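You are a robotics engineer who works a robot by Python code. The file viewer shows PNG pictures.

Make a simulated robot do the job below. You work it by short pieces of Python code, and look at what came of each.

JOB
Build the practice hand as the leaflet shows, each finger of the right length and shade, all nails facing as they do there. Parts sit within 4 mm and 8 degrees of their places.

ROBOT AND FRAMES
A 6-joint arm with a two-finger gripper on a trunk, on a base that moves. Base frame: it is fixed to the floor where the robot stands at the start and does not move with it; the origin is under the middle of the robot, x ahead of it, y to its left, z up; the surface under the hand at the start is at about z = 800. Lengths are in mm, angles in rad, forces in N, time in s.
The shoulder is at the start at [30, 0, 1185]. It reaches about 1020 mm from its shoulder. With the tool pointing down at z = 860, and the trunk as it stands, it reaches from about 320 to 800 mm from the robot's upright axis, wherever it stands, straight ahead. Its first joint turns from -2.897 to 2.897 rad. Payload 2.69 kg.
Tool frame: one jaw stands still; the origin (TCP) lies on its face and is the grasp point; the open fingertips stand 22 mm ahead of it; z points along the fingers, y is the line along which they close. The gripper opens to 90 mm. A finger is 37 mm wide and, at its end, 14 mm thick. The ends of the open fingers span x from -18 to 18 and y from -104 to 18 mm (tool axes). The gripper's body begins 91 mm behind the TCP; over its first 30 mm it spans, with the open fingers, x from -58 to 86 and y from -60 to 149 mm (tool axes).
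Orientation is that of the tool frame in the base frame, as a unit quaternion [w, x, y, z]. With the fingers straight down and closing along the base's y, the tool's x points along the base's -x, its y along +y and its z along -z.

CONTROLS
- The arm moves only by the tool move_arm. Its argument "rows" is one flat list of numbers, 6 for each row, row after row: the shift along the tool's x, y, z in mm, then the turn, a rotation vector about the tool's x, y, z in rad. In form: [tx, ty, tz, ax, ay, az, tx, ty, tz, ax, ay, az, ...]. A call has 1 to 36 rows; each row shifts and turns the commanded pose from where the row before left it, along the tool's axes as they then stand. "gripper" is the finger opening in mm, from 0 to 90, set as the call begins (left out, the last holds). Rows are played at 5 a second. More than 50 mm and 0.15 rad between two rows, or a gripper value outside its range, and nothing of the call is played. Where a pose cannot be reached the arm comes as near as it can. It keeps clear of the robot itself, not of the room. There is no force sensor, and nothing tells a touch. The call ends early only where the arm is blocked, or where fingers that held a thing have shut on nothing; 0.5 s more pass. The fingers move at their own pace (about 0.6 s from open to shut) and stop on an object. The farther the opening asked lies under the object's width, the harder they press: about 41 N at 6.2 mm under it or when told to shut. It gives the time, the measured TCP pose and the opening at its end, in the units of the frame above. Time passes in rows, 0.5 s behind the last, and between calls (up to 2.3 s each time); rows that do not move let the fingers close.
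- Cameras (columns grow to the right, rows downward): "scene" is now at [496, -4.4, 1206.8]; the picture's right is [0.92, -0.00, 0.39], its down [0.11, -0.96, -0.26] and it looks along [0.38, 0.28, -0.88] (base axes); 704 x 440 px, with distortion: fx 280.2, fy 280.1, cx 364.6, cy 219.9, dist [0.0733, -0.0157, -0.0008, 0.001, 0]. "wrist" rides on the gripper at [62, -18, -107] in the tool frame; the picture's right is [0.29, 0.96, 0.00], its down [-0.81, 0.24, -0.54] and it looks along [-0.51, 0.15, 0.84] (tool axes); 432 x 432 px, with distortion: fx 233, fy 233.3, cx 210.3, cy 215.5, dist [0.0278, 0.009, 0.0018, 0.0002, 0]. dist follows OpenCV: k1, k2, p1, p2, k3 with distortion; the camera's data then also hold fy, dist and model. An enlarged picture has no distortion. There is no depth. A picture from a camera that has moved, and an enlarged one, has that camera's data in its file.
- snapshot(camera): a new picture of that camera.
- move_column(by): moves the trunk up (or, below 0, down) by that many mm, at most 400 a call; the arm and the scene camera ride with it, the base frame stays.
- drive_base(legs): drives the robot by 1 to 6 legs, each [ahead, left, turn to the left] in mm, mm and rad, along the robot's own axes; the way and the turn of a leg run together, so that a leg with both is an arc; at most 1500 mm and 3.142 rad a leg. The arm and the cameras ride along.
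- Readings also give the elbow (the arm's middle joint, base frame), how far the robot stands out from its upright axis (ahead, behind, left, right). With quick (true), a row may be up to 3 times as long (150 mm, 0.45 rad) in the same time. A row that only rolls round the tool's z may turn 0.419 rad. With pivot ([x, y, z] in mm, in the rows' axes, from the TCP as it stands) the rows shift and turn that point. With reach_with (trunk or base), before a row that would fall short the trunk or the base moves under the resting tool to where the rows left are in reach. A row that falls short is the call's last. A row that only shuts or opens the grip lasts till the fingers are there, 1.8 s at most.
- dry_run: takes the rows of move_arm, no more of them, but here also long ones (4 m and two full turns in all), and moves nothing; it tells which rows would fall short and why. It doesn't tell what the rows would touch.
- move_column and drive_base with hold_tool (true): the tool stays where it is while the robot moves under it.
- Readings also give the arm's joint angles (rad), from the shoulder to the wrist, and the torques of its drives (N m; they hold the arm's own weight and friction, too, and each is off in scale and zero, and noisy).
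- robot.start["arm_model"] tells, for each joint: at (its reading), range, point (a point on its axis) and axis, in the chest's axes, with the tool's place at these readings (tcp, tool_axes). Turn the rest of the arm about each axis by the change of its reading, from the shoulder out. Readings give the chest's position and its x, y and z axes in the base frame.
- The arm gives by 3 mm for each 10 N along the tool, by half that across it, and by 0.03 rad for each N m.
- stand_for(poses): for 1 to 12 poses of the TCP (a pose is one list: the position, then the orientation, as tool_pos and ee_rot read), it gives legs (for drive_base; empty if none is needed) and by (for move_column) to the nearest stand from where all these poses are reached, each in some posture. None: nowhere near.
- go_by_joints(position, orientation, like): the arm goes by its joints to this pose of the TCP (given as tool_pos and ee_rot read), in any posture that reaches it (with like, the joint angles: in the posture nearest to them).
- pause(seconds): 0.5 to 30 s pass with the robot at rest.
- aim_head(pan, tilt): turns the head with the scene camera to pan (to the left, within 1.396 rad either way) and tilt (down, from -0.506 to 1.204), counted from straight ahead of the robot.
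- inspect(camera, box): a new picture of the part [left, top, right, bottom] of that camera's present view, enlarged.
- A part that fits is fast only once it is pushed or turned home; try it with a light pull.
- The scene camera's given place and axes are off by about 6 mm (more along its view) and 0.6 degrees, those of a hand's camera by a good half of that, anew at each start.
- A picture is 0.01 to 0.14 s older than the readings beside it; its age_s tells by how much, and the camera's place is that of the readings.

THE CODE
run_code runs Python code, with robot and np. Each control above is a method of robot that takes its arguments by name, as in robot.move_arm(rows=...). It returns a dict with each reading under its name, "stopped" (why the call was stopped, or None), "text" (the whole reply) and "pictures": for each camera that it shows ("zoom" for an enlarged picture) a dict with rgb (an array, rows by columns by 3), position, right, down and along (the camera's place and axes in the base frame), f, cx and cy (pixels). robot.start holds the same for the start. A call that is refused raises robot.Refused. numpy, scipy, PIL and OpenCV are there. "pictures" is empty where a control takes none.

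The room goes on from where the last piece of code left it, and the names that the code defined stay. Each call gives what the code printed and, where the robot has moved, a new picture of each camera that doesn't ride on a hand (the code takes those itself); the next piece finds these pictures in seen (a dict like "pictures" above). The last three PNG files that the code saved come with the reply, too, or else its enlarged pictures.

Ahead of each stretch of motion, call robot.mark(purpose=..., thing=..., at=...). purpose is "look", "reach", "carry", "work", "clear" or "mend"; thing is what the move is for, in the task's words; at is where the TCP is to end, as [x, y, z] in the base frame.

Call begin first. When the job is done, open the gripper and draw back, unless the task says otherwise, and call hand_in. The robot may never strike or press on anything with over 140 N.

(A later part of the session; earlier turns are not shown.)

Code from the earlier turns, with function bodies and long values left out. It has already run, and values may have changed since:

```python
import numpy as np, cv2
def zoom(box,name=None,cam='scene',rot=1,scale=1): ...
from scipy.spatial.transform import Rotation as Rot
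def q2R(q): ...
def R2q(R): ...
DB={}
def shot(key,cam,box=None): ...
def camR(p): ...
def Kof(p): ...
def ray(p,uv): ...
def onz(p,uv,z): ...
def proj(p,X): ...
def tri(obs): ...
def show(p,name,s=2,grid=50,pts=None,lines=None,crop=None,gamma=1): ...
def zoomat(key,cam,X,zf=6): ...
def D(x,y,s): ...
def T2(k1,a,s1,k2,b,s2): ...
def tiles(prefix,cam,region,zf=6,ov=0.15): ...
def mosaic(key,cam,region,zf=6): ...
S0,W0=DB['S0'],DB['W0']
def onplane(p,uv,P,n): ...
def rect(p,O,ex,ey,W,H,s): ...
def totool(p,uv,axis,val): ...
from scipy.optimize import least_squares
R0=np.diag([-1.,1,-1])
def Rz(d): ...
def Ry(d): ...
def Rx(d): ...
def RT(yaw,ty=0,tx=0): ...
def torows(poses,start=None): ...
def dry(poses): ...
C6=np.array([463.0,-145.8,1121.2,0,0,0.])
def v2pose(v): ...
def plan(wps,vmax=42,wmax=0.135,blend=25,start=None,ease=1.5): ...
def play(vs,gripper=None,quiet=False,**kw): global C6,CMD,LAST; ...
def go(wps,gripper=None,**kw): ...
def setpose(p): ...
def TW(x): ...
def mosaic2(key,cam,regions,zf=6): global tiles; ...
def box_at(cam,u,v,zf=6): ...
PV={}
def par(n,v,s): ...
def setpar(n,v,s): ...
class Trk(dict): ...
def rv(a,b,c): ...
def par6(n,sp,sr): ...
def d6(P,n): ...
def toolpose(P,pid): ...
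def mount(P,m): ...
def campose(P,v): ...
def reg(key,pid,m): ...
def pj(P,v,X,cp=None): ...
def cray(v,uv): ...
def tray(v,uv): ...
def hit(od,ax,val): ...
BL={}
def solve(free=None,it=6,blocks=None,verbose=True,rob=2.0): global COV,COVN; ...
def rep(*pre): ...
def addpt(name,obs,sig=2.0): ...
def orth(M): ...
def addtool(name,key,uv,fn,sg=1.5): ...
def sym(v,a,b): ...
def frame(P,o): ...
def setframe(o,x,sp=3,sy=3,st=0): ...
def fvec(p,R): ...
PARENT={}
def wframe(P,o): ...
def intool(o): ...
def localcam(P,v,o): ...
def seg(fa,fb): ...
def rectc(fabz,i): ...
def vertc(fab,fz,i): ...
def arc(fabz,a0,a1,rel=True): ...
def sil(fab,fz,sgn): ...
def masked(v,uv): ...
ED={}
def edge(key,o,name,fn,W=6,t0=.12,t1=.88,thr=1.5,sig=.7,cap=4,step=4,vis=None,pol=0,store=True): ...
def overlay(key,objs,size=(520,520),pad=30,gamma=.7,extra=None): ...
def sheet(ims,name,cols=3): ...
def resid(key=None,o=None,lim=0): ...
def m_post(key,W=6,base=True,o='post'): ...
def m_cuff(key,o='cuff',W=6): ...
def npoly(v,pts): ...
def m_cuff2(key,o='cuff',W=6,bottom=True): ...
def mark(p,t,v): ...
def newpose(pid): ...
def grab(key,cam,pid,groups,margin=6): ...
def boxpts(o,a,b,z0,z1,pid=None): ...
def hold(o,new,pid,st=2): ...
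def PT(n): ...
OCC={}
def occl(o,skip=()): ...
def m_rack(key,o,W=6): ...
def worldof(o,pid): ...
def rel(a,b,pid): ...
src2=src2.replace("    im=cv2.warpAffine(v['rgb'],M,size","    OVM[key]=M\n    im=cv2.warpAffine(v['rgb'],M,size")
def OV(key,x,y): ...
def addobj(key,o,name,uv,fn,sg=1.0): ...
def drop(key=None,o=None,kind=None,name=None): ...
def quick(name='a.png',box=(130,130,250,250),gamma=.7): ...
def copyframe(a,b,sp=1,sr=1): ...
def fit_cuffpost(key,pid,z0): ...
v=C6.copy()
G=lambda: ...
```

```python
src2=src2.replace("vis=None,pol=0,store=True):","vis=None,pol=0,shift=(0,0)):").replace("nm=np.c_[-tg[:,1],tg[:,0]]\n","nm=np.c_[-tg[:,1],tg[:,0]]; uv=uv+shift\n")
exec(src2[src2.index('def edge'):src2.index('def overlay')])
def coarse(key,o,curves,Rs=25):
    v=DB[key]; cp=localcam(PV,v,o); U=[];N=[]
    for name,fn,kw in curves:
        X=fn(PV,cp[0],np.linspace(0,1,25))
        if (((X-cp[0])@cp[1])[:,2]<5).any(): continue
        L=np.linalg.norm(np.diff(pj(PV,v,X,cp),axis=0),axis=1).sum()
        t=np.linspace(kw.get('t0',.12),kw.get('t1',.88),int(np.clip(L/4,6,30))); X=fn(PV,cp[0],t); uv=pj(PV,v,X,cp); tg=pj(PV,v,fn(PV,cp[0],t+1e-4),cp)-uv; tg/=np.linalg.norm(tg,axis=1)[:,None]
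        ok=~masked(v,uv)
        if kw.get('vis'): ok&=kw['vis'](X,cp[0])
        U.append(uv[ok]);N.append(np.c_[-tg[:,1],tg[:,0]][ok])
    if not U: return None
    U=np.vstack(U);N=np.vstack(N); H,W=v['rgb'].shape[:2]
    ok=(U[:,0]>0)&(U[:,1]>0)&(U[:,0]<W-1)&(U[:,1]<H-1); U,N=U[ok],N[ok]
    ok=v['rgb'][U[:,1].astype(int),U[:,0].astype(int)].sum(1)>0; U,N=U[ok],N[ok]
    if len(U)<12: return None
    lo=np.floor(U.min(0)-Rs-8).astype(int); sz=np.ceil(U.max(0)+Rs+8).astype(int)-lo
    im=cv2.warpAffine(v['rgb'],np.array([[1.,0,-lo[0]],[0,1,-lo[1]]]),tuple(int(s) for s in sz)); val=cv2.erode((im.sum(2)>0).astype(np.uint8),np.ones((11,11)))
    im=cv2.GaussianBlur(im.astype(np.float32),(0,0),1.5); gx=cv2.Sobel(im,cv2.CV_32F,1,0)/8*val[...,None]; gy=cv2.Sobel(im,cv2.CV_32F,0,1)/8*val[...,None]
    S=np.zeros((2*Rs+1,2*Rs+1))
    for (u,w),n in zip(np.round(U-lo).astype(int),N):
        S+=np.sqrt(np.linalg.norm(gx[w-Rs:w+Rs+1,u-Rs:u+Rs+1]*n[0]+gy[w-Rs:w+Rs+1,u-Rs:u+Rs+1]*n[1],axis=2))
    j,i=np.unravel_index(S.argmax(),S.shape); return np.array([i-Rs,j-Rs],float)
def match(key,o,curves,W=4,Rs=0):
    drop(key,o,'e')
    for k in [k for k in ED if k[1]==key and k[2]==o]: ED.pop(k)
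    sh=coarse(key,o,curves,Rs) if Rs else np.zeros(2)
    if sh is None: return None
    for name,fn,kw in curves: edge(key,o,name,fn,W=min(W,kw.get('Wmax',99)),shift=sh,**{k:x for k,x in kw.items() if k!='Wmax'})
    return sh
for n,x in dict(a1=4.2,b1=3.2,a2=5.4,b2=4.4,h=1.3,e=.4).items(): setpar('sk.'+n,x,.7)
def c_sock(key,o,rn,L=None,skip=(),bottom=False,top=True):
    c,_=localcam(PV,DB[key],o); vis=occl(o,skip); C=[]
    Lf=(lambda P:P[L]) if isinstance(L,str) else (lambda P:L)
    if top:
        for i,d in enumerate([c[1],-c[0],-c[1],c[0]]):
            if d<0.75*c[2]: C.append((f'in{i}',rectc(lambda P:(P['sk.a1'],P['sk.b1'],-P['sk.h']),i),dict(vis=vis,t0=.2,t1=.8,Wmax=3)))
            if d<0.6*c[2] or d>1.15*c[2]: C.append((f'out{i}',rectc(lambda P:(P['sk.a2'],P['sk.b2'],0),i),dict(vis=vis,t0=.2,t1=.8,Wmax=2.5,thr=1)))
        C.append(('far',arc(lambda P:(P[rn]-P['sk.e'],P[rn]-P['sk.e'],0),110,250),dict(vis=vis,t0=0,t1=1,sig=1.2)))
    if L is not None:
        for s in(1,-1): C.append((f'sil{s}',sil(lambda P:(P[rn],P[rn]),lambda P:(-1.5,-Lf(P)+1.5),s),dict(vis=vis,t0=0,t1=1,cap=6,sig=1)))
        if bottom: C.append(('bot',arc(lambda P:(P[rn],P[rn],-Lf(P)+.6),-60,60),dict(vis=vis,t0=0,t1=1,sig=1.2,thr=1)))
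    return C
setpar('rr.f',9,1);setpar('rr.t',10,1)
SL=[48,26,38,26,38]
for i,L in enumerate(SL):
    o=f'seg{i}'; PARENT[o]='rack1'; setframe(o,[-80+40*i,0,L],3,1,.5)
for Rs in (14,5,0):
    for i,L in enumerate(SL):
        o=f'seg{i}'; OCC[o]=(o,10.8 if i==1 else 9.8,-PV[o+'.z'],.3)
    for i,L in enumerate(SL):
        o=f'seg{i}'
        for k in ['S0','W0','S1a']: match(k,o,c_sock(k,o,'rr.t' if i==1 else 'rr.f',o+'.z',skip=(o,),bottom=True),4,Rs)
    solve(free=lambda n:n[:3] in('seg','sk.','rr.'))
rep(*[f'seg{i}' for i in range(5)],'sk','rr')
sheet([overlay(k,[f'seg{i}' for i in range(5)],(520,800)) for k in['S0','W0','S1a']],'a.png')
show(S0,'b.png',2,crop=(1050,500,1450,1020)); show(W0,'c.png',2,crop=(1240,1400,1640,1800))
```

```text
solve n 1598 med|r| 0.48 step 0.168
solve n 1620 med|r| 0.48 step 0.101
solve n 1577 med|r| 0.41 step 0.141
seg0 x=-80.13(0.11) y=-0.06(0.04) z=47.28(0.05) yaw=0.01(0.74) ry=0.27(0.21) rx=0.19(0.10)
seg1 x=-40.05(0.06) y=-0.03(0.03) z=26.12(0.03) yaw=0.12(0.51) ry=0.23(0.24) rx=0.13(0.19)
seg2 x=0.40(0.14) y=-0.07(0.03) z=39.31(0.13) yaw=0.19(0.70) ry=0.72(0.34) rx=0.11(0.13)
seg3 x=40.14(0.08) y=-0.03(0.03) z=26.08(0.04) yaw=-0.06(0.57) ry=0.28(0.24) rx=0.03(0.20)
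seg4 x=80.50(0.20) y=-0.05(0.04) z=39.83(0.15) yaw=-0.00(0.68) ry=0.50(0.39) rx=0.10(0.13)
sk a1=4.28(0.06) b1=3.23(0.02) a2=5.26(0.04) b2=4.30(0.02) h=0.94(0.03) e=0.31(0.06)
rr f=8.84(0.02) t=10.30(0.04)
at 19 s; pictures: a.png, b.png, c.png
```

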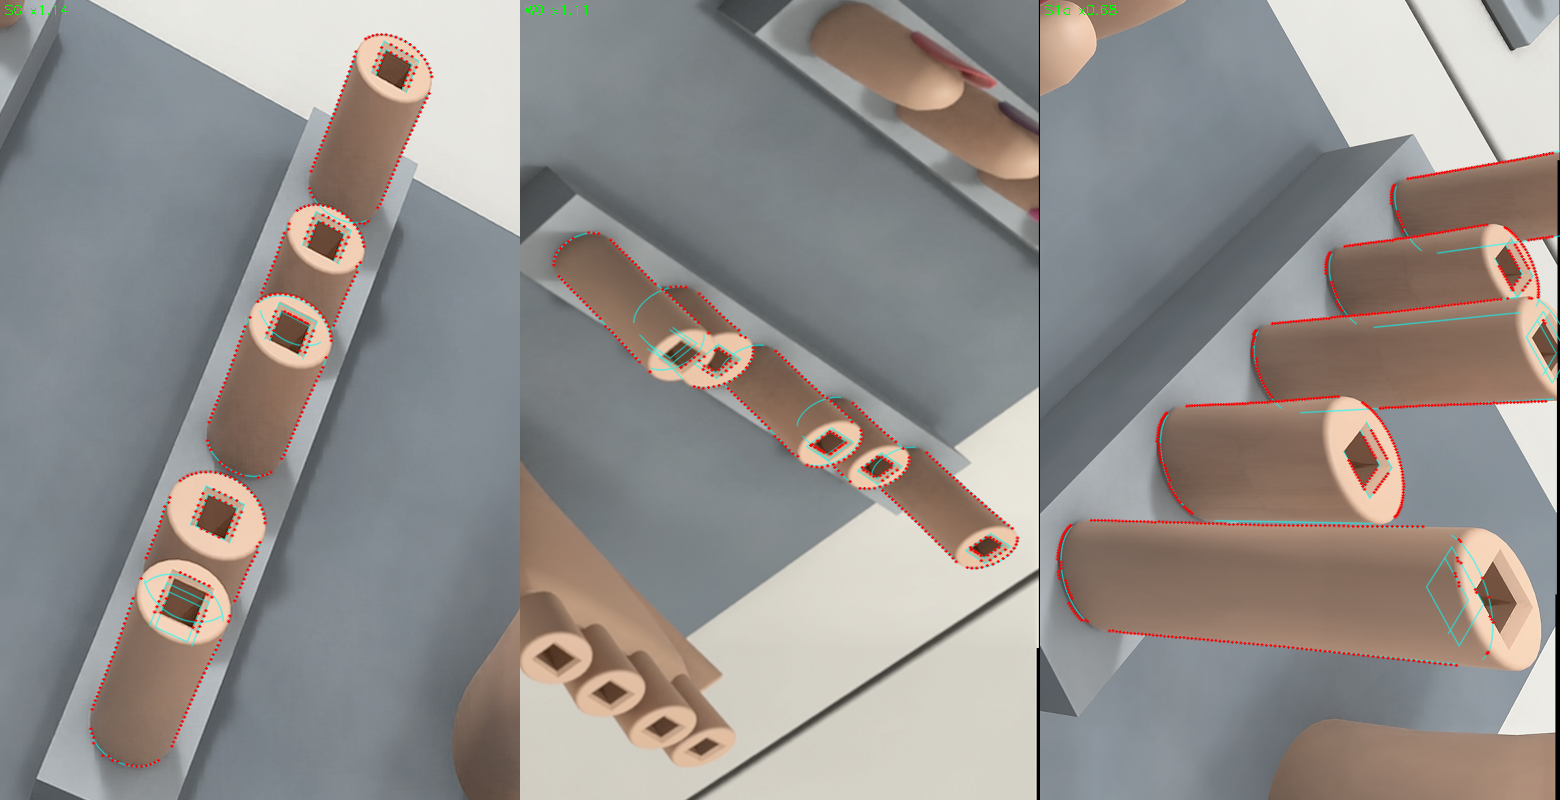

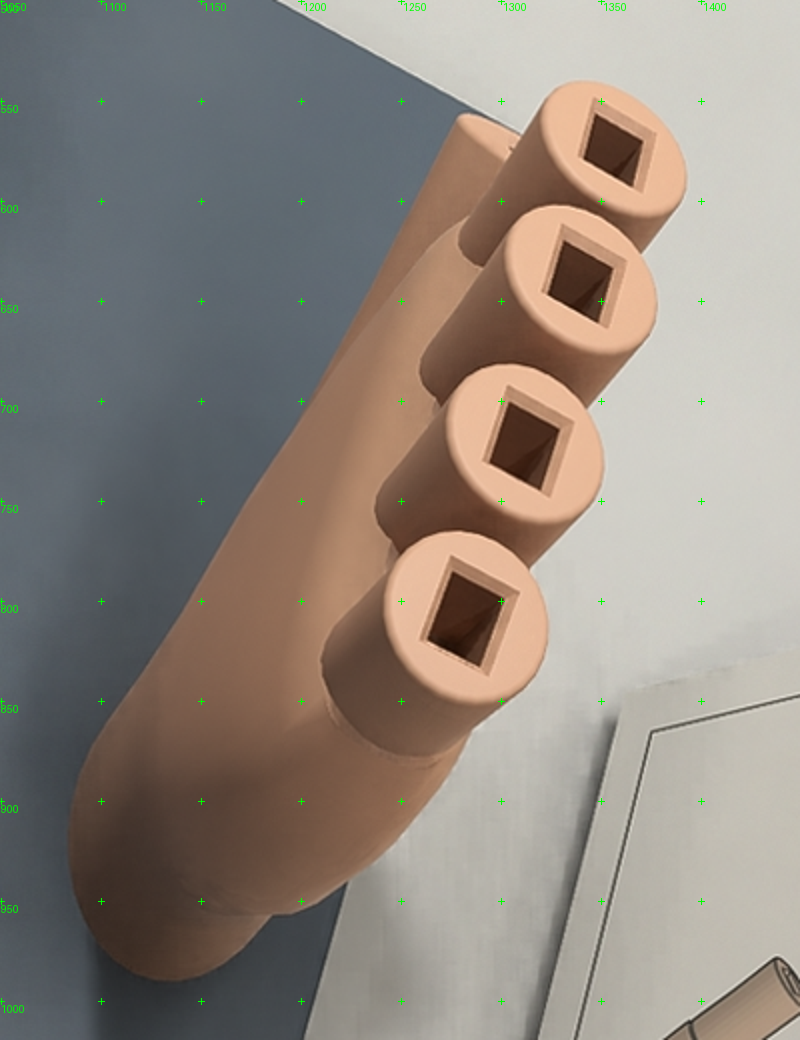

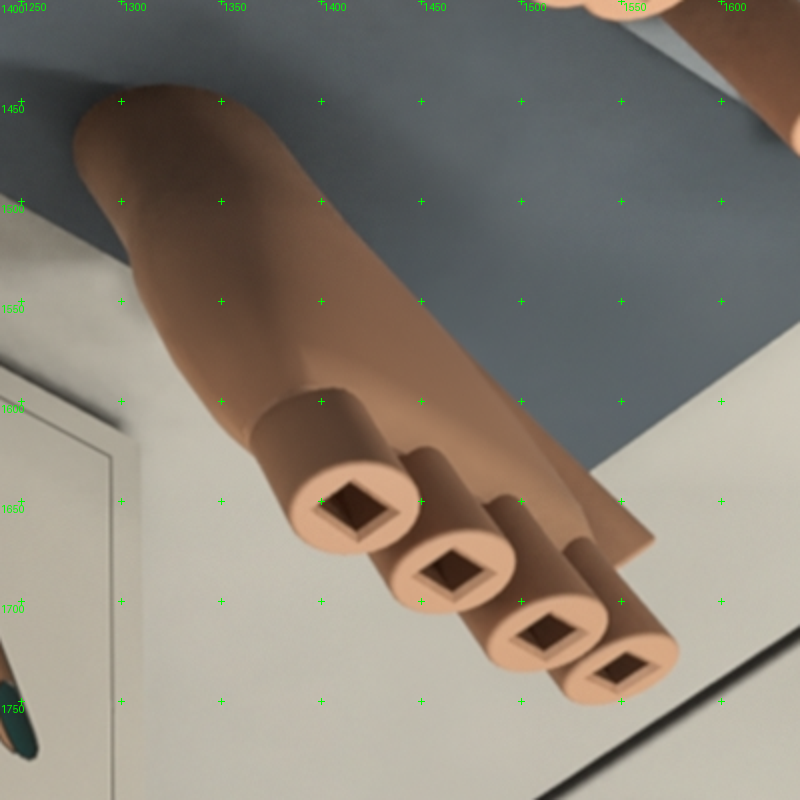

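```python
SL=[52,26,40,26,40]
for i,L in enumerate(SL): setframe(f'seg{i}',[-80+40*i,0,L],1,1,.3)
for Rs in (4,0):
    for i in range(5):
        o=f'seg{i}'; OCC[o]=(o,10.8 if i==1 else 9.8,-PV[o+'.z'],.3)
    for i in range(5):
        o=f'seg{i}'
        for k in ['S0','W0','S1a']: match(k,o,c_sock(k,o,'rr.t' if i==1 else 'rr.f',o+'.z',skip=(o,)),4,Rs)
    solve(free=lambda n:n[:3] in('seg','sk.','rr.'))
rep(*[f'seg{i}' for i in range(5)],'sk','rr')
def tri2(obs):
    A=np.zeros((3,3));b=np.zeros(3);rs=[cray(DB[k],uv) for k,uv in obs]
    for o,v in rs: M=np.eye(3)-np.outer(v,v);A+=M;b+=M@o
    X=np.linalg.solve(A,b); return X,np.array([np.linalg.norm(np.cross(X-o,v)) for o,v in rs])
KN=[]
for a,b in [((616,146),(622,669)),((583,277),(548,633)),((528,442),(453,571)),((470,615),(356,508))]:
    X,e=tri2([('S0',np.array(D(*a,2))+[1050,500]),('W0',np.array(D(*b,2))+[1240,1400])]); print(X,e); KN.append(X)
d=KN[0]-KN[3]; print(np.degrees(np.arctan2(d[1],d[0])))
setframe('palm',[663.5,243.5,805.5,75],4,3,0)
p_,R_=wframe(PV,'palm')
for i,(X,t) in enumerate(zip(KN,[6,0,-5,-13])):
    o=f'kn{i}'; l=R_.T@(X-p_); PARENT[o]='palm'; setframe(o,[l[0],0,l[2],0,t,0],0,0,0)
    setpar(o+'.x',l[0],4);setpar(o+'.z',l[2],4);setpar(o+'.ry',t,4); OCC[o]=(o,10.5,-22,.3); print(l)
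setpar('rr.k',9.5,1); setpar('pw.a',25,3); setpar('pw.b',16,3); setpar('palm.z',805.6,.4)
def c_wrist(key,o='palm'): return [('bot',arc(lambda P:(P['pw.a'],P['pw.b'],.4),-75,75),dict(t0=0,t1=1,cap=10,sig=1,thr=1))]
for Rs in (12,5,0):
    for i in range(4):
        o=f'kn{i}'
        for k in ['S0','W0','W3']: match(k,o,c_sock(k,o,'rr.k',17,skip=(o,)),4,Rs)
    for k in ['S0','W0','W3','S1a']: match(k,'palm',c_wrist(k),8 if Rs else 4,Rs)
    solve(free=lambda n:n[:2] in('kn','pw') or n[:4] in('palm','rr.k'))
rep('palm','pw','rr',*[f'kn{i}' for i in range(4)])
sheet([overlay(k,['palm']+[f'kn{i}' for i in range(4)],(600,600)) for k in['S0','W0','W3','S1a']],'a.png',2)
```

```text
solve n 1561 med|r| 0.34 step 0.002
solve n 1561 med|r| 0.35 step 0.0
seg0 x=-80.17(0.05) y=-0.05(0.03) z=52.26(0.02) yaw=0.09(0.42) ry=0.10(0.14) rx=0.09(0.08)
seg1 x=-40.04(0.06) y=-0.04(0.03) z=26.13(0.03) yaw=0.09(0.52) ry=0.09(0.19) rx=0.07(0.17)
seg2 x=0.08(0.08) y=-0.06(0.03) z=40.13(0.04) yaw=0.12(0.57) ry=0.10(0.19) rx=0.11(0.11)
seg3 x=40.17(0.08) y=-0.04(0.03) z=26.09(0.04) yaw=-0.05(0.57) ry=0.19(0.19) rx=-0.02(0.18)
seg4 x=80.59(0.21) y=-0.06(0.04) z=39.77(0.16) yaw=-0.00(0.68) ry=0.14(0.27) rx=-0.03(0.14)
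sk a1=4.23(0.04) b1=3.23(0.02) a2=5.30(0.03) b2=4.28(0.02) h=0.97(0.02) e=0.45(0.05)
rr f=8.84(0.02) t=10.31(0.04)
[666.726 266.27  913.26 ] [0.061 0.061]
[659.999 244.268 916.641] [0.091 0.091]
[653.726 222.832 914.431] [0.142 0.142]
[646.921 200.539 912.992] [0.2 0.2]
73.23250236169366
[ 22.829   2.777 107.76 ]
[ -0.165   3.58  111.141]
[-22.493   4.092 108.931]
[-45.788   4.895 107.492]
solve n 538 med|r| 0.47 step 1.9
solve n 653 med|r| 0.39 step 0.169
solve n 679 med|r| 0.37 step 0.01
palm x=656.92(0.07) y=234.46(0.19) z=804.99(0.11) yaw=73.26(0.07) ry=0.00 rx=0.00
pw a=18.03(0.32) b=16.00(0.10)
rr f=8.84 t=10.31 k=9.43(0.02)
kn0 x=31.85(0.29) y=0.00 z=109.86(0.21) yaw=0.00 ry=7.69(0.43) rx=0.00
kn1 x=9.22(0.26) y=0.00 z=113.00(0.17) yaw=0.00 ry=2.81(0.65) rx=0.00
kn2 x=-13.47(0.24) y=0.00 z=111.18(0.15) yaw=0.00 ry=-2.10(0.68) rx=0.00
kn3 x=-36.10(0.21) y=0.00 z=109.16(0.12) yaw=0.00 ry=-10.65(0.23) rx=0.00
at 19 s; pictures: a.png
```

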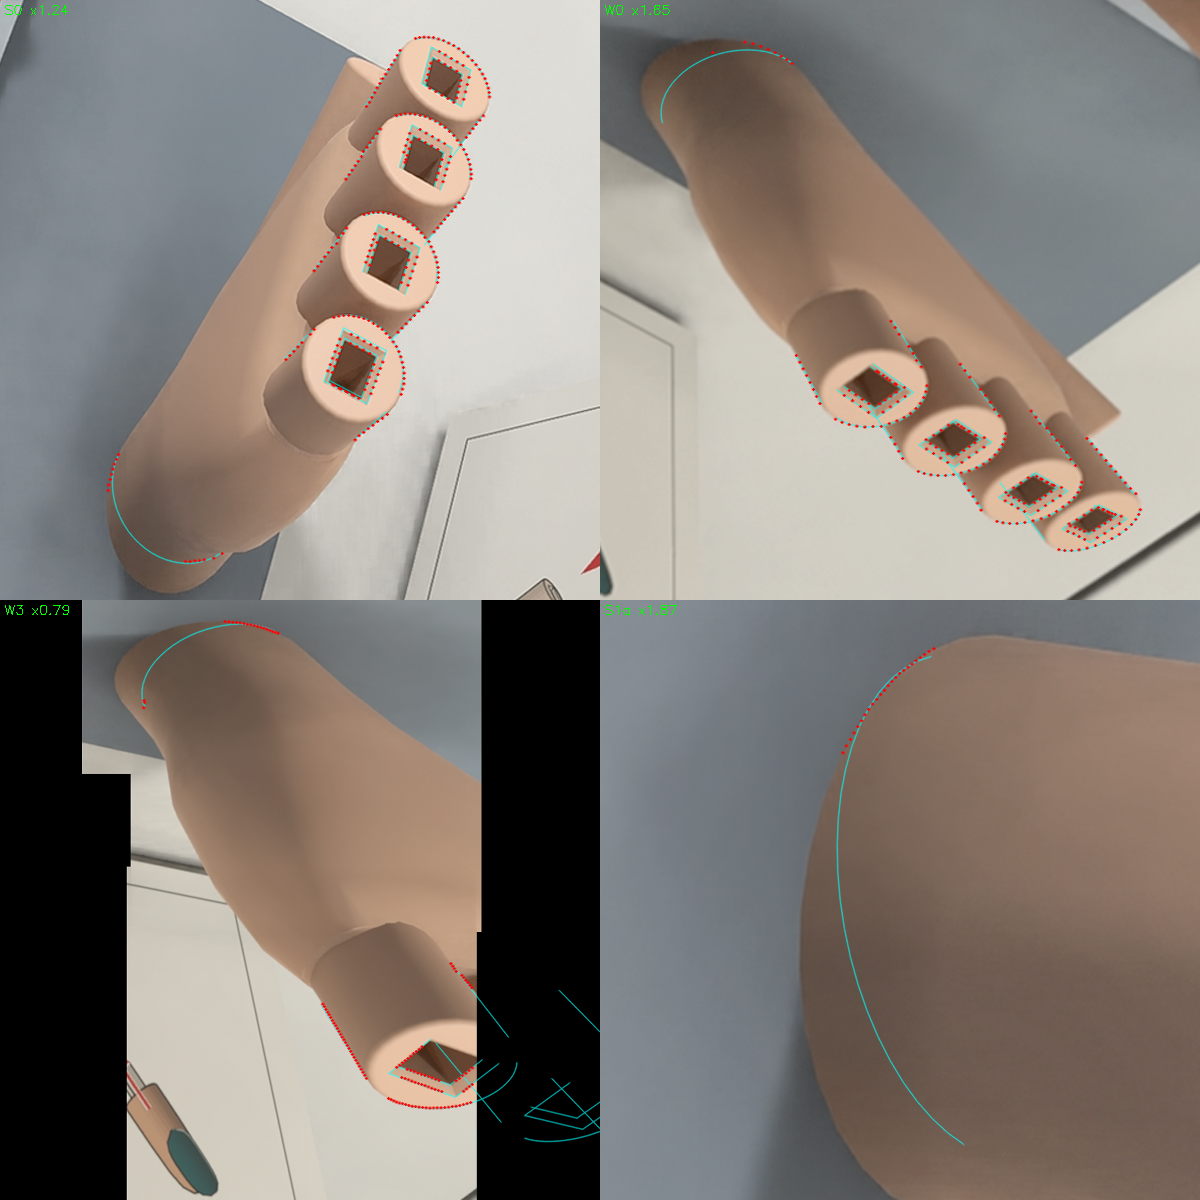

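```python
p_,R_=wframe(PV,'palm'); pc=p_+R_@[-2.1,0,0]
hv=np.r_[(pc+RT(73.26)[:,1]*13)[:2],958,73.26,0,0]
v=C6.copy(); ty=RT(v[3])[:,1]
mark('clear','cuff',[v[0],v[1],905])
a=v.copy(); a[2]=845.7
b=v.copy(); b[:3]+=ty*2; b[2]=860
c=b.copy(); c[2]=935
d=hv.copy(); d[2]=975; d[:2]+=(c[:2]-hv[:2])*.15; d[3]=64
play([a,a],gripper=46)
mark('reach','palm',hv)
go([b,c,d,hv],blend=[6,35,25])
p=shot('_t','wrist'); show(p,'a.png',gamma=.7)
```

```text
n 2 t 19.4 stopped None cmd [564.605  53.47  845.7   -16.75    0.      0.   ] meas-cmd [0.095 1.53  2.3  ] rot(deg,tool) [-0.113  0.017  0.159] w 46.2
  q [-0.101, 0.885, 0.0, 1.822, 0.005, 0.431, 0.389] tau [1.81, -24.38, -0.76, -4.54, -0.39, 0.11, 0.18] chest [4.2, 0.8, 1185.0]
n 15 t 22.9 stopped None cmd [643.864 236.189 958.     73.26    0.      0.   ] meas-cmd [-1.964  1.611  3.1  ] rot(deg,tool) [-0.16   0.024 -0.067] w 46.2
  q [-0.368, 0.888, 0.0, 1.379, 0.002, 0.874, -0.913] tau [1.32, -27.96, -0.53, -9.24, -0.12, -0.18, 0.2] chest [4.5, 1.6, 1184.9]
at 23 s; pictures: scene, a.png
```

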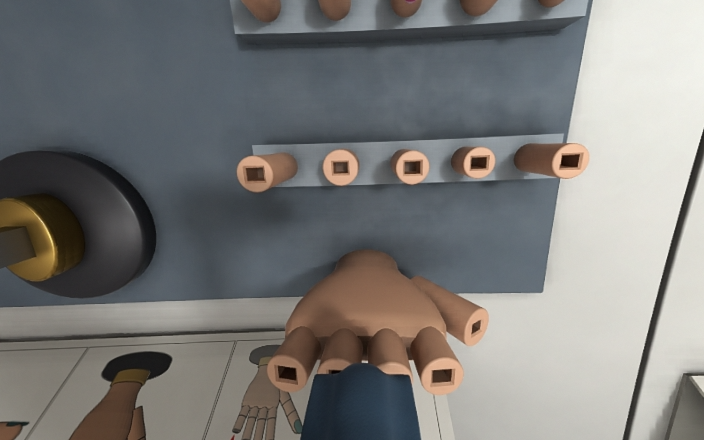

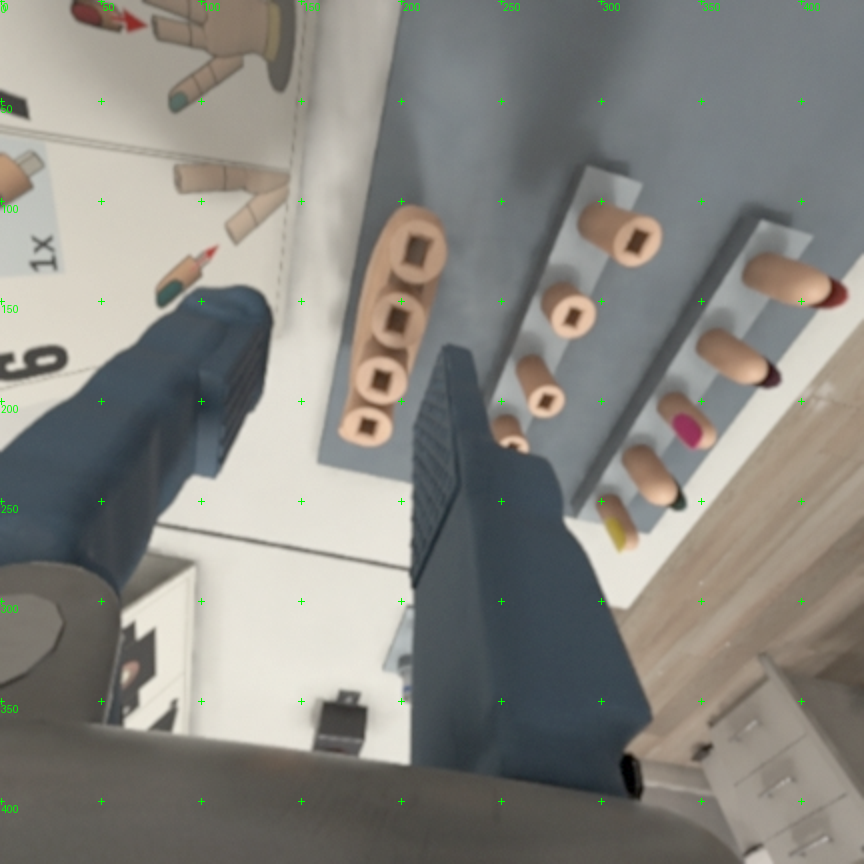

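```python
grab('W10','wrist','p10',[boxpts('palm',48,14,100,114),boxpts('rack1',100,14,-10,50),boxpts('rack2',100,14,-10,50)])
grab('S10','scene','p10',[boxpts('palm',48,14,0,114),[wframe(PV,'palm')[0]+wframe(PV,'palm')[1]@x for x in([75,0,65],[40,0,30],[55,-12,80])],boxpts('rack1',100,14,-10,50),boxpts('rack2',100,14,-19,0),boxpts('post',55,55,-60,-46)])
def fitpose(pid,Rs,fn,W=4):
    fn(W,Rs); solve(free=lambda n:n.startswith(pid+'.'),verbose=False,rob=5 if Rs else 2)
def f10(W,Rs):
    for i in range(5):
        o=f'seg{i}'
        for k in ['W10','S10']:
            sh=match(k,o,c_sock(k,o,'rr.t' if i==1 else 'rr.f',o+'.z',skip=(o,)),W,Rs)
            if Rs>10: print(k,o,sh)
fitpose('p10',20,f10);fitpose('p10',0,f10)
for k in ['W10','S10']: m_rack(k,'rack1',4);m_rack(k,'rack2',4)
m_post('S10',4,base=False)
drop(o='palm');drop(o='post',key='W2',name='b1')
for k in [k for k in BL if k[0]=='pt' and k[1][0] in 'PBHRL']: BL.pop(k)
for k in 'W4 W5 W6 W7 W8 W9'.split(): drop(k)
for Rs in (10,0):
    for i in range(4):
        o=f'kn{i}'
        for k in ['S10','W10']: print(k,o,match(k,o,c_sock(k,o,'rr.k',17,skip=(o,)),4,Rs))
    solve(it=4)
rep('p0','p1','p3','p10','mw','mc','post','rack1','rack2','palm','rr',*[f'kn{i}' for i in range(4)]); resid(lim=1.5)
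sheet([overlay('S10',[f'kn{i}' for i in range(4)],(900,500)),overlay('W10',[f'kn{i}' for i in range(4)],(400,500))][:1]+[overlay('W10',[f'kn{i}' for i in range(4)],(500,500))],'a.png')
S10=DB['S10']; uv=pj(PV,S10,wframe(PV,'palm')[0])[0]; cr=tuple(int(x) for x in (uv[0]-520,uv[1]-150,uv[0]+780,uv[1]+800)); print(cr); show(S10,'b.png',1,grid=100,crop=cr,gamma=.7)
```

```text
W10 seg0 [-5.  1.]
S10 seg0 [ 9. -2.]
W10 seg1 [-3. -1.]
S10 seg1 [4. 0.]
W10 seg2 [-3. -2.]
S10 seg2 [2. 1.]
W10 seg3 [0. 9.]
S10 seg3 [-1.  2.]
W10 seg4 None
S10 seg4 [-6.  3.]
S10 kn0 [3. 3.]
W10 kn0 [0. 2.]
S10 kn1 [6. 6.]
W10 kn1 [-1.  2.]
S10 kn2 [5. 4.]
W10 kn2 [-2.  2.]
S10 kn3 [-1.  3.]
W10 kn3 [-1. -2.]
solve n 8002 med|r| 0.27 step 0.011
S10 kn0 [0. 0.]
W10 kn0 [0. 0.]
S10 kn1 [0. 0.]
W10 kn1 [0. 0.]
S10 kn2 [0. 0.]
W10 kn2 [0. 0.]
S10 kn3 [0. 0.]
W10 kn3 [0. 0.]
solve n 8021 med|r| 0.27 step 0.003
p0 0=0.61(0.48) 1=-0.26(0.46) 2=-0.17(0.49) 3=0.07(0.07) 4=0.02(0.07) 5=0.02(0.07)
p1 0=0.09(0.42) 1=0.06(0.40) 2=-0.22(0.40) 3=0.08(0.07) 4=0.01(0.07) 5=0.06(0.07)
p3 0=-0.11(0.47) 1=0.08(0.43) 2=-0.31(0.39) 3=-0.24(0.08) 4=0.14(0.08) 5=0.05(0.07)
p10 0=0.12(0.69) 1=-0.12(0.67) 2=1.02(0.39) 3=-0.16(0.08) 4=-0.05(0.08) 5=-0.11(0.07)
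mw 0=1.82(0.24) 1=-3.17(0.34) 2=-3.25(0.54) 3=0.07(0.08) 4=0.01(0.09) 5=-0.11(0.11)
mc 0=-1.84(0.22) 1=-3.33(0.32) 2=7.47(0.49) 3=-0.09(0.08) 4=-0.72(0.08) 5=0.06(0.12)
post x=559.61(0.42) y=35.46(0.45) z=868.08(0.57) yaw=-16.78(0.18) ry=0.00 rx=0.00
rack1 x=581.92(0.74) y=281.60(0.71) z=823.79(0.59) yaw=74.90(0.12) ry=0.00 rx=0.00
rack2 x=494.84(0.76) y=305.14(0.73) z=823.83(0.60) yaw=74.88(0.12) ry=0.00 rx=0.00
palm x=659.82(0.88) y=243.79(1.81) z=805.65(0.39) yaw=73.34(0.12) ry=0.00 rx=0.00
rr f=8.86(0.02) t=10.33(0.03) k=9.42(0.02)
kn0 x=22.35(1.80) y=0.00 z=109.35(0.67) yaw=0.00 ry=7.19(0.16) rx=0.00
kn1 x=-0.10(1.80) y=0.00 z=112.22(0.67) yaw=0.00 ry=2.50(0.22) rx=0.00
kn2 x=-22.79(1.79) y=0.00 z=110.37(0.67) yaw=0.00 ry=-2.82(0.18) rx=0.00
kn3 x=-45.85(1.79) y=0.00 z=108.44(0.67) yaw=0.00 ry=-10.82(0.13) rx=0.00
S1a:seg0:far 1.9 | W0:seg4:out2 5.4 | W0:kn1:out0 2.2 | W0:kn2:out0 2.5 | S0:kn3:out1 2.8 | W0:kn3:out0 2.9 | W10:seg0:out2 5.7 | W10:seg1:out2 5.3 | S10:seg1:far -1.5 | W10:seg2:out1 4.8 | W10:seg2:out2 4.9 | S10:seg2:far -1.6 | W10:kn0:sil1 -1.9 | W10:kn1:out1 4.8 | W10:kn2:sil-1 1.7 | S10:kn3:far 1.7 | W10:kn3:far -1.9
(1661, 1446, 2961, 2396)
at 23 s; pictures: a.png, b.png
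```

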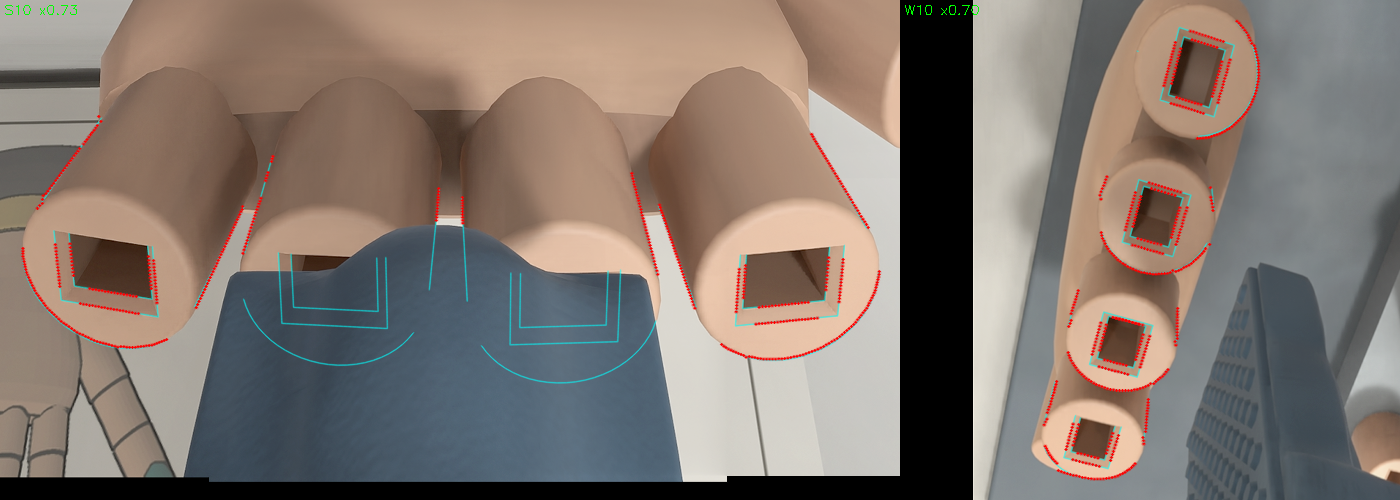

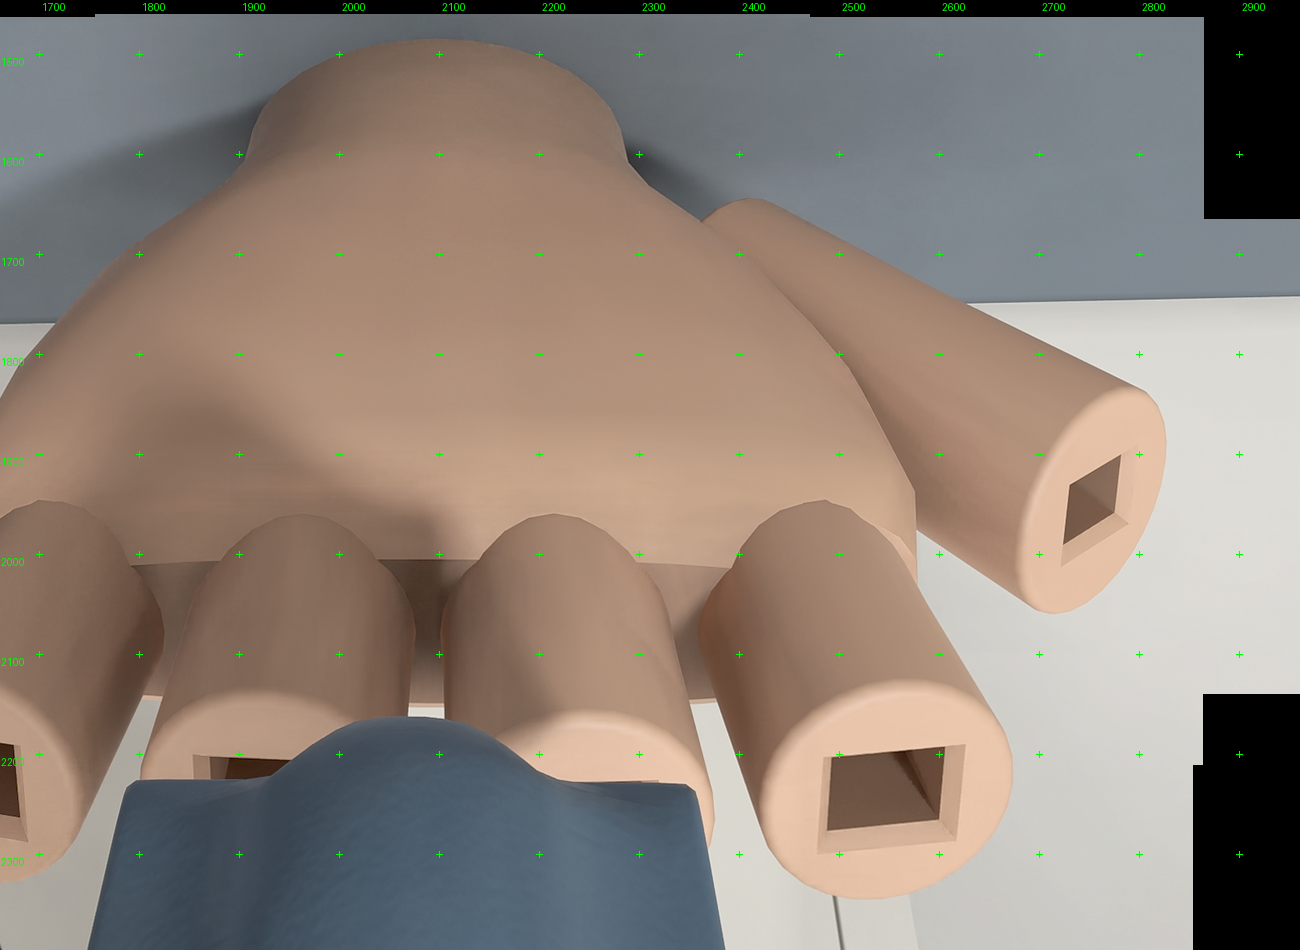

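```python
def prune(lim=2.5):
    for k in [k for k,f in BL.items() if k[0]=='e' and abs(np.median(f(PV)))>lim]: BL.pop(k)
prune()
p_,R_=wframe(PV,'palm'); p_=p_+R_@[-11.5,0,0]; setpar('palm.x',p_[0],4);setpar('palm.y',p_[1],4);setpar('palm.yaw',73.3,3)
for i in range(4):
    setpar(f'kn{i}.x',PV[f'kn{i}.x']+11.5,4); setpar(f'kn{i}.z',PV[f'kn{i}.z'],4); setpar(f'kn{i}.ry',PV[f'kn{i}.ry'],3)
def oray(key,o,uv):
    v=DB[key]; c,R=localcam(PV,v,o); f=v['f']*(1+PV[v['cam']+'.f']); d=R@np.array([(uv[0]-v['cx'])/f,(uv[1]-v['cy'])/f,1]); return c,d/np.linalg.norm(d)
c0=np.array(cr[:2])
X=hit(oray('S10','palm',c0+[1099,505]),1,0); print(X)
for uv in [(301,514),(553,514)]: print('foot of knuckle',hit(oray('S10','palm',c0+uv),1,9.42))
print('body corners',hit(oray('S10','palm',c0+[916,560]),1,0))
PARENT['kn4']='palm'; setframe('kn4',[X[0],0,X[2],0,35,0],0,0,0)
for n,s in(('x',4),('z',4),('ry',4)): setpar('kn4.'+n,PV['kn4.'+n],s)
setpar('kn4.y',0,.3); setpar('rr.kt',11,1); setpar('pw.a',25.5,3); setpar('pw.b',16.5,3)
for Rs in (12,6,0):
    match('S10','kn4',c_sock('S10','kn4','rr.kt',40,skip=('kn4',)),8 if Rs>8 else 4,Rs)
    for k in ['S0','W0','W3','S1a','S10']: match(k,'palm',c_wrist(k),8 if Rs else 4,0)
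    solve(free=lambda n:n[:2] in('kn','pw') or n[:4] in('palm','rr.k'))
prune();solve(it=3)
rep('palm','pw','rr',*[f'kn{i}' for i in range(5)],'p10')
sheet([overlay(k,['palm'],(400,400)) for k in['S0','W0','W3','S1a','S10']]+[overlay('S10',['kn4'],(400,400))],'a.png',3)
W10=DB['W10']; uv=pj(PV,W10,boxpts('rack2',100,14,0,50)); cr2=tuple(int(x) for x in (*uv.min(0),*uv.max(0))); show(W10,'b.png',1,grid=100,crop=cr2,gamma=.8)
```

```text
[61.333  0.    75.246]
foot of knuckle [-10.328   9.42   89.962]
foot of knuckle [10.408  9.42  89.784]
body corners [42.607  0.    83.03 ]
solve n 2223 med|r| 0.34 step 0.002
solve n 2220 med|r| 0.35 step 0.0
solve n 2220 med|r| 0.34 step 0.001
solve n 8493 med|r| 0.27 step 0.01
palm x=656.43(0.69) y=232.91(0.68) z=805.59(0.34) yaw=73.36(0.12) ry=0.00 rx=0.00
pw a=24.97(0.09) b=16.05(0.09)
rr f=8.86(0.02) t=10.33(0.03) k=9.42(0.02) kt=10.95(0.05)
kn0 x=33.65(0.11) y=0.00 z=109.53(0.22) yaw=0.00 ry=7.22(0.16) rx=0.00
kn1 x=11.17(0.10) y=0.00 z=112.41(0.22) yaw=0.00 ry=2.29(0.22) rx=0.00
kn2 x=-11.48(0.10) y=0.00 z=110.55(0.22) yaw=0.00 ry=-2.82(0.18) rx=0.00
kn3 x=-34.53(0.11) y=0.00 z=108.59(0.21) yaw=0.00 ry=-10.85(0.13) rx=0.00
kn4 x=61.12(0.21) y=0.09(0.27) z=75.56(0.41) yaw=0.00 ry=36.28(0.17) rx=0.00
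p10 0=-0.04(0.69) 1=-0.17(0.65) 2=1.05(0.35) 3=-0.15(0.07) 4=-0.04(0.08) 5=-0.10(0.07)
at 23 s; pictures: a.png, b.png
```

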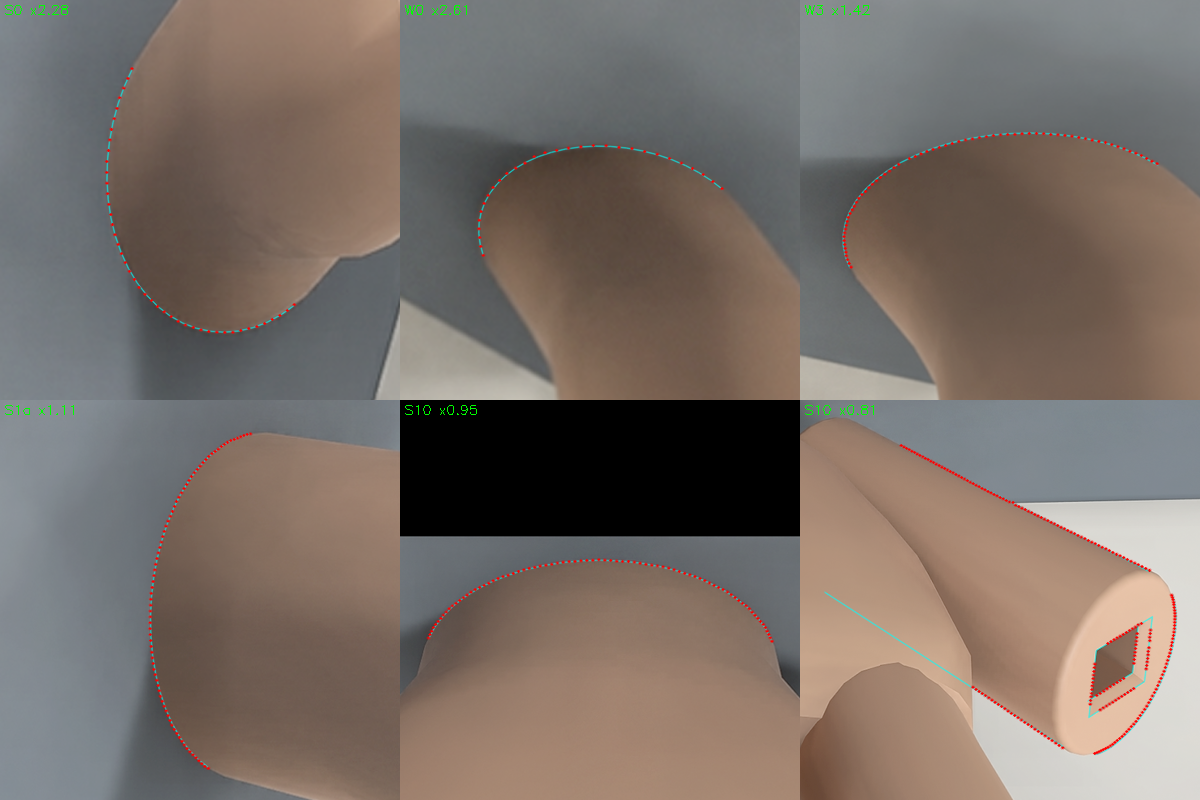

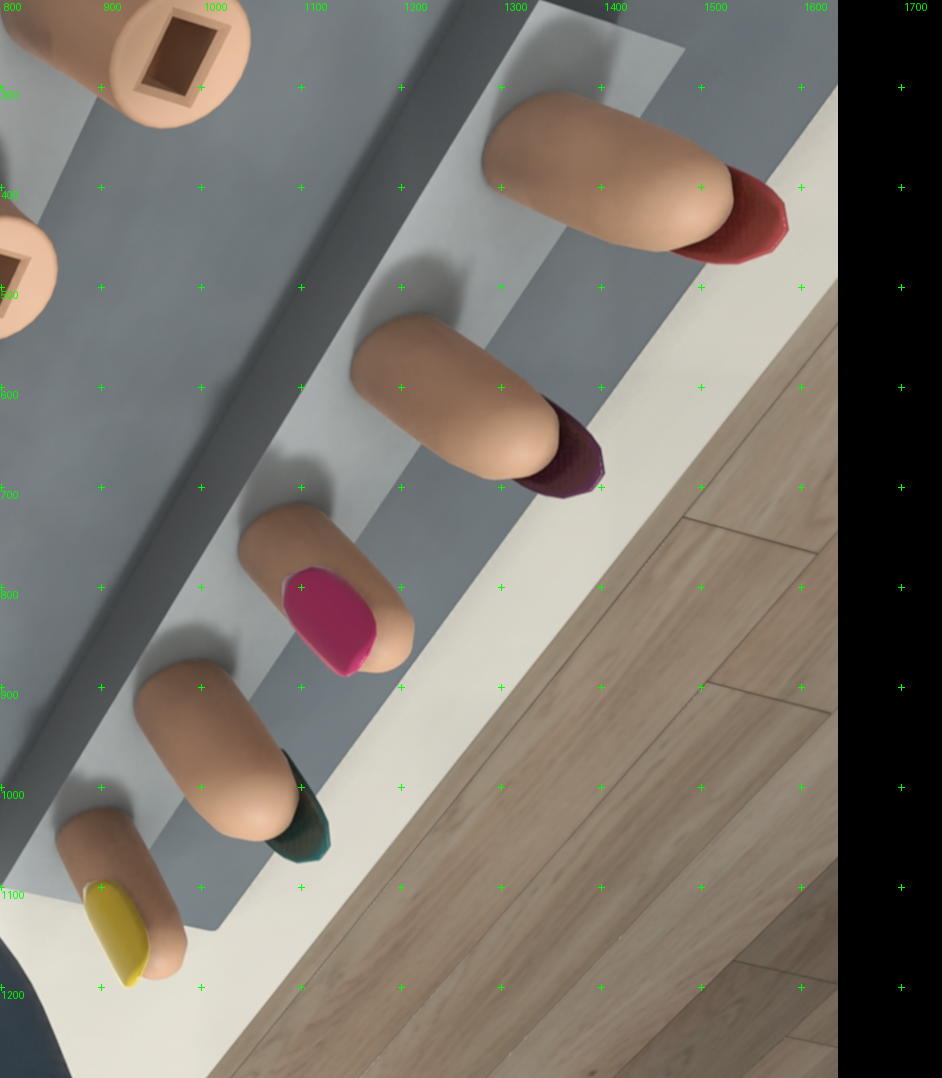

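```python
AM=robot.start['arm_model']; CH=np.array([4,0.3,1185.]); CA=np.array(robot.start['chest axes']).T
def fk(q):
    p=np.array(AM['tcp']);R=np.array(AM['tool_axes']).T
    for j in range(6,-1,-1):
        if j==2: continue
        a=np.array(AM['axis'][j]);c=np.array(AM['point'][j]); M=Rot.from_rotvec(a/np.linalg.norm(a)*(q[j]-AM['at'][j])).as_matrix()
        p=c+M@(p-c);R=M@R
    return CH+CA@p,CA@R
def ik(v,q0):
    P,R=v2pose(v)
    def f(x):
        p,r=fk(np.insert(x,2,0)); return np.r_[(p-P)/300,Rot.from_matrix(R.T@r).as_rotvec()]
    return np.insert(least_squares(f,np.delete(q0,2)).x,2,0)
def iktraj(vs,q=None,pr=True):
    q=np.array(LAST['joint angles'] if q is None else q); Q=[q]
    for v in vs: Q.append(ik(v,Q[-1]))
    Q=np.array(Q)
    if pr: print(len(vs),'end',np.round(Q[-1],2),'maxstep',np.round(abs(np.diff(Q,axis=0)).max(0),2),'min|q6|',round(abs(Q[:,5]).min(),2),'max|q5|,|q7|',np.round(abs(Q[:,[4,6]]).max(0),2))
    return Q
print(fk(LAST['joint angles'])[0],C6)
for name,pyaw,yaw,ty in [('A',163.2,-16.8,-36.3),('A half',163.2,-16.8,-18),('A2',163.2,163.2,36.3),('B',-16.8,-16.8,36.3),('B2',-16.8,163.2,-36.3)]:
    ax=Rz(pyaw)@Ry(36.3)@[0,0,1]; s=np.array([559.6,35.5,841.3])+Rz(pyaw)@[61.1,0,75.6]
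    st=np.array([560,245,900,74.9,0,0]); q=ik(st,LAST['joint angles'])
    for d in (25,85):
        print(name,d,end=' '); Q=iktraj(plan([list(s+ax*85)+[yaw,ty],list(s+ax*d)+[yaw,ty]],start=st),q)
```

```text
[639.935 236.3   963.243] [643.864 236.189 958.     73.26    0.      0.   ]
A 25 15 end [-0.29  0.6   0.    2.45  3.81  0.56 -3.24] maxstep [0.03 0.1  0.   0.08 1.4  0.09 1.29] min|q6| 0.05 max|q5|,|q7| [3.89 3.37]
A 85 14 end [-0.36  0.42  0.    2.54  3.98  0.51 -3.36] maxstep [0.03 0.05 0.   0.08 1.39 0.09 1.28] min|q6| 0.05 max|q5|,|q7| [3.98 3.37]
A half 25 15 end [-0.2   0.55  0.    2.29 -1.47  0.15  1.94] maxstep [0.03 0.09 0.   0.07 0.34 0.05 0.4 ] min|q6| 0.15 max|q5|,|q7| [1.47 1.94]
A half 85 14 end [-0.25  0.39  0.    2.38 -1.02  0.19  1.53] maxstep [0.02 0.04 0.   0.07 0.29 0.05 0.4 ] min|q6| 0.15 max|q5|,|q7| [1.02 1.53]
A2 25 15 end [-0.29  0.6   0.    2.45 -2.48  0.56 -0.1 ] maxstep [0.06 0.09 0.   0.09 0.35 0.06 0.2 ] min|q6| 0.44 max|q5|,|q7| [2.48 1.08]
A2 85 14 end [-0.36  0.42  0.    2.54 -2.31  0.51 -0.22] maxstep [0.04 0.04 0.   0.09 0.33 0.04 0.19] min|q6| 0.44 max|q5|,|q7| [2.31 1.08]
B 25 15 end [0.04 1.22 0.   0.89 0.15 1.65 0.22] maxstep [0.05 0.06 0.   0.13 0.05 0.11 0.13] min|q6| 0.62 max|q5|,|q7| [0.15 0.88]
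B 85 14 end [0.05 1.31 0.   0.57 0.15 1.88 0.24] maxstep [0.05 0.07 0.   0.15 0.05 0.12 0.13] min|q6| 0.62 max|q5|,|q7| [0.15 0.88]
B2 25 15 end [ 0.04  1.22  0.    0.89  0.15  1.65 -2.92] maxstep [0.06 0.09 0.   0.19 0.09 0.16 0.25] min|q6| 0.59 max|q5|,|q7| [0.37 2.92]
B2 85 14 end [ 0.05  1.31  0.    0.57  0.15  1.88 -2.9 ] maxstep [0.06 0.1  0.   0.2  0.09 0.17 0.25] min|q6| 0.59 max|q5|,|q7| [0.37 2.9 ]
at 23 s; pictures: none, as the robot has not moved
```

```python
p_,R_=wframe(PV,'palm'); ty=RT(73.3)[:,1]
g=np.r_[(p_+ty*9.8)[:2]+[0,.15],919.7,73.3,0,0]
a=g.copy(); a[:3]+=ty*2+[0,0,12]
mark('reach','palm',g)
go([a,g],gripper=34,vmax=18,blend=8)
grab('W11','wrist','p11',[boxpts('palm',44,10,108,114)])
grab('S11','scene','p11',[boxpts('palm',26,17,0,0),boxpts('seg1',10,10,-26,0),boxpts('seg3',10,10,-26,0)])
def f11(W,Rs):
    for i in range(4): o=f'kn{i}'; match('W11',o,c_sock('W11',o,'rr.k',None,skip=(o,)),W,Rs)
    for i in (1,3): o=f'seg{i}'; match('S11',o,c_sock('S11',o,'rr.t' if i==1 else 'rr.f',o+'.z',skip=(o,)),W,Rs)
fitpose('p11',20,f11);fitpose('p11',0,f11);rep('p11')
def intoolup(o,pid):
    p,R=worldof(o,pid); t,S=toolpose(PV,pid); return np.array(fvec(R0.T@S.T@(p-t),R0.T@S.T@R))
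print(intoolup('kn1','p11'),intoolup('kn2','p11'))
quick(box=(110,110,270,270))
```

```text
n 4 t 24.1 stopped None cmd [647.047 235.876 919.7    73.3     0.      0.   ] meas-cmd [-1.847  1.324  0.7  ] rot(deg,tool) [-0.16   0.024 -0.027] w 33.9
  q [-0.367, 0.953, 0.0, 1.365, 0.002, 0.822, -0.915] tau [1.55, -28.91, -0.47, -8.94, -0.18, -0.21, 0.13] chest [4.6, 1.7, 1184.9]
p11 0=-0.71(0.01) 1=-0.15(0.01) 2=0.43(0.02) 3=-0.17(0.01) 4=0.01(0.01) 5=-0.04(0.01)
[ 11.368 -10.48   -2.101   0.013   2.285  -0.168] [-11.281 -10.493  -3.966   0.028  -2.83   -0.168]
at 24 s; pictures: scene, a.png
```

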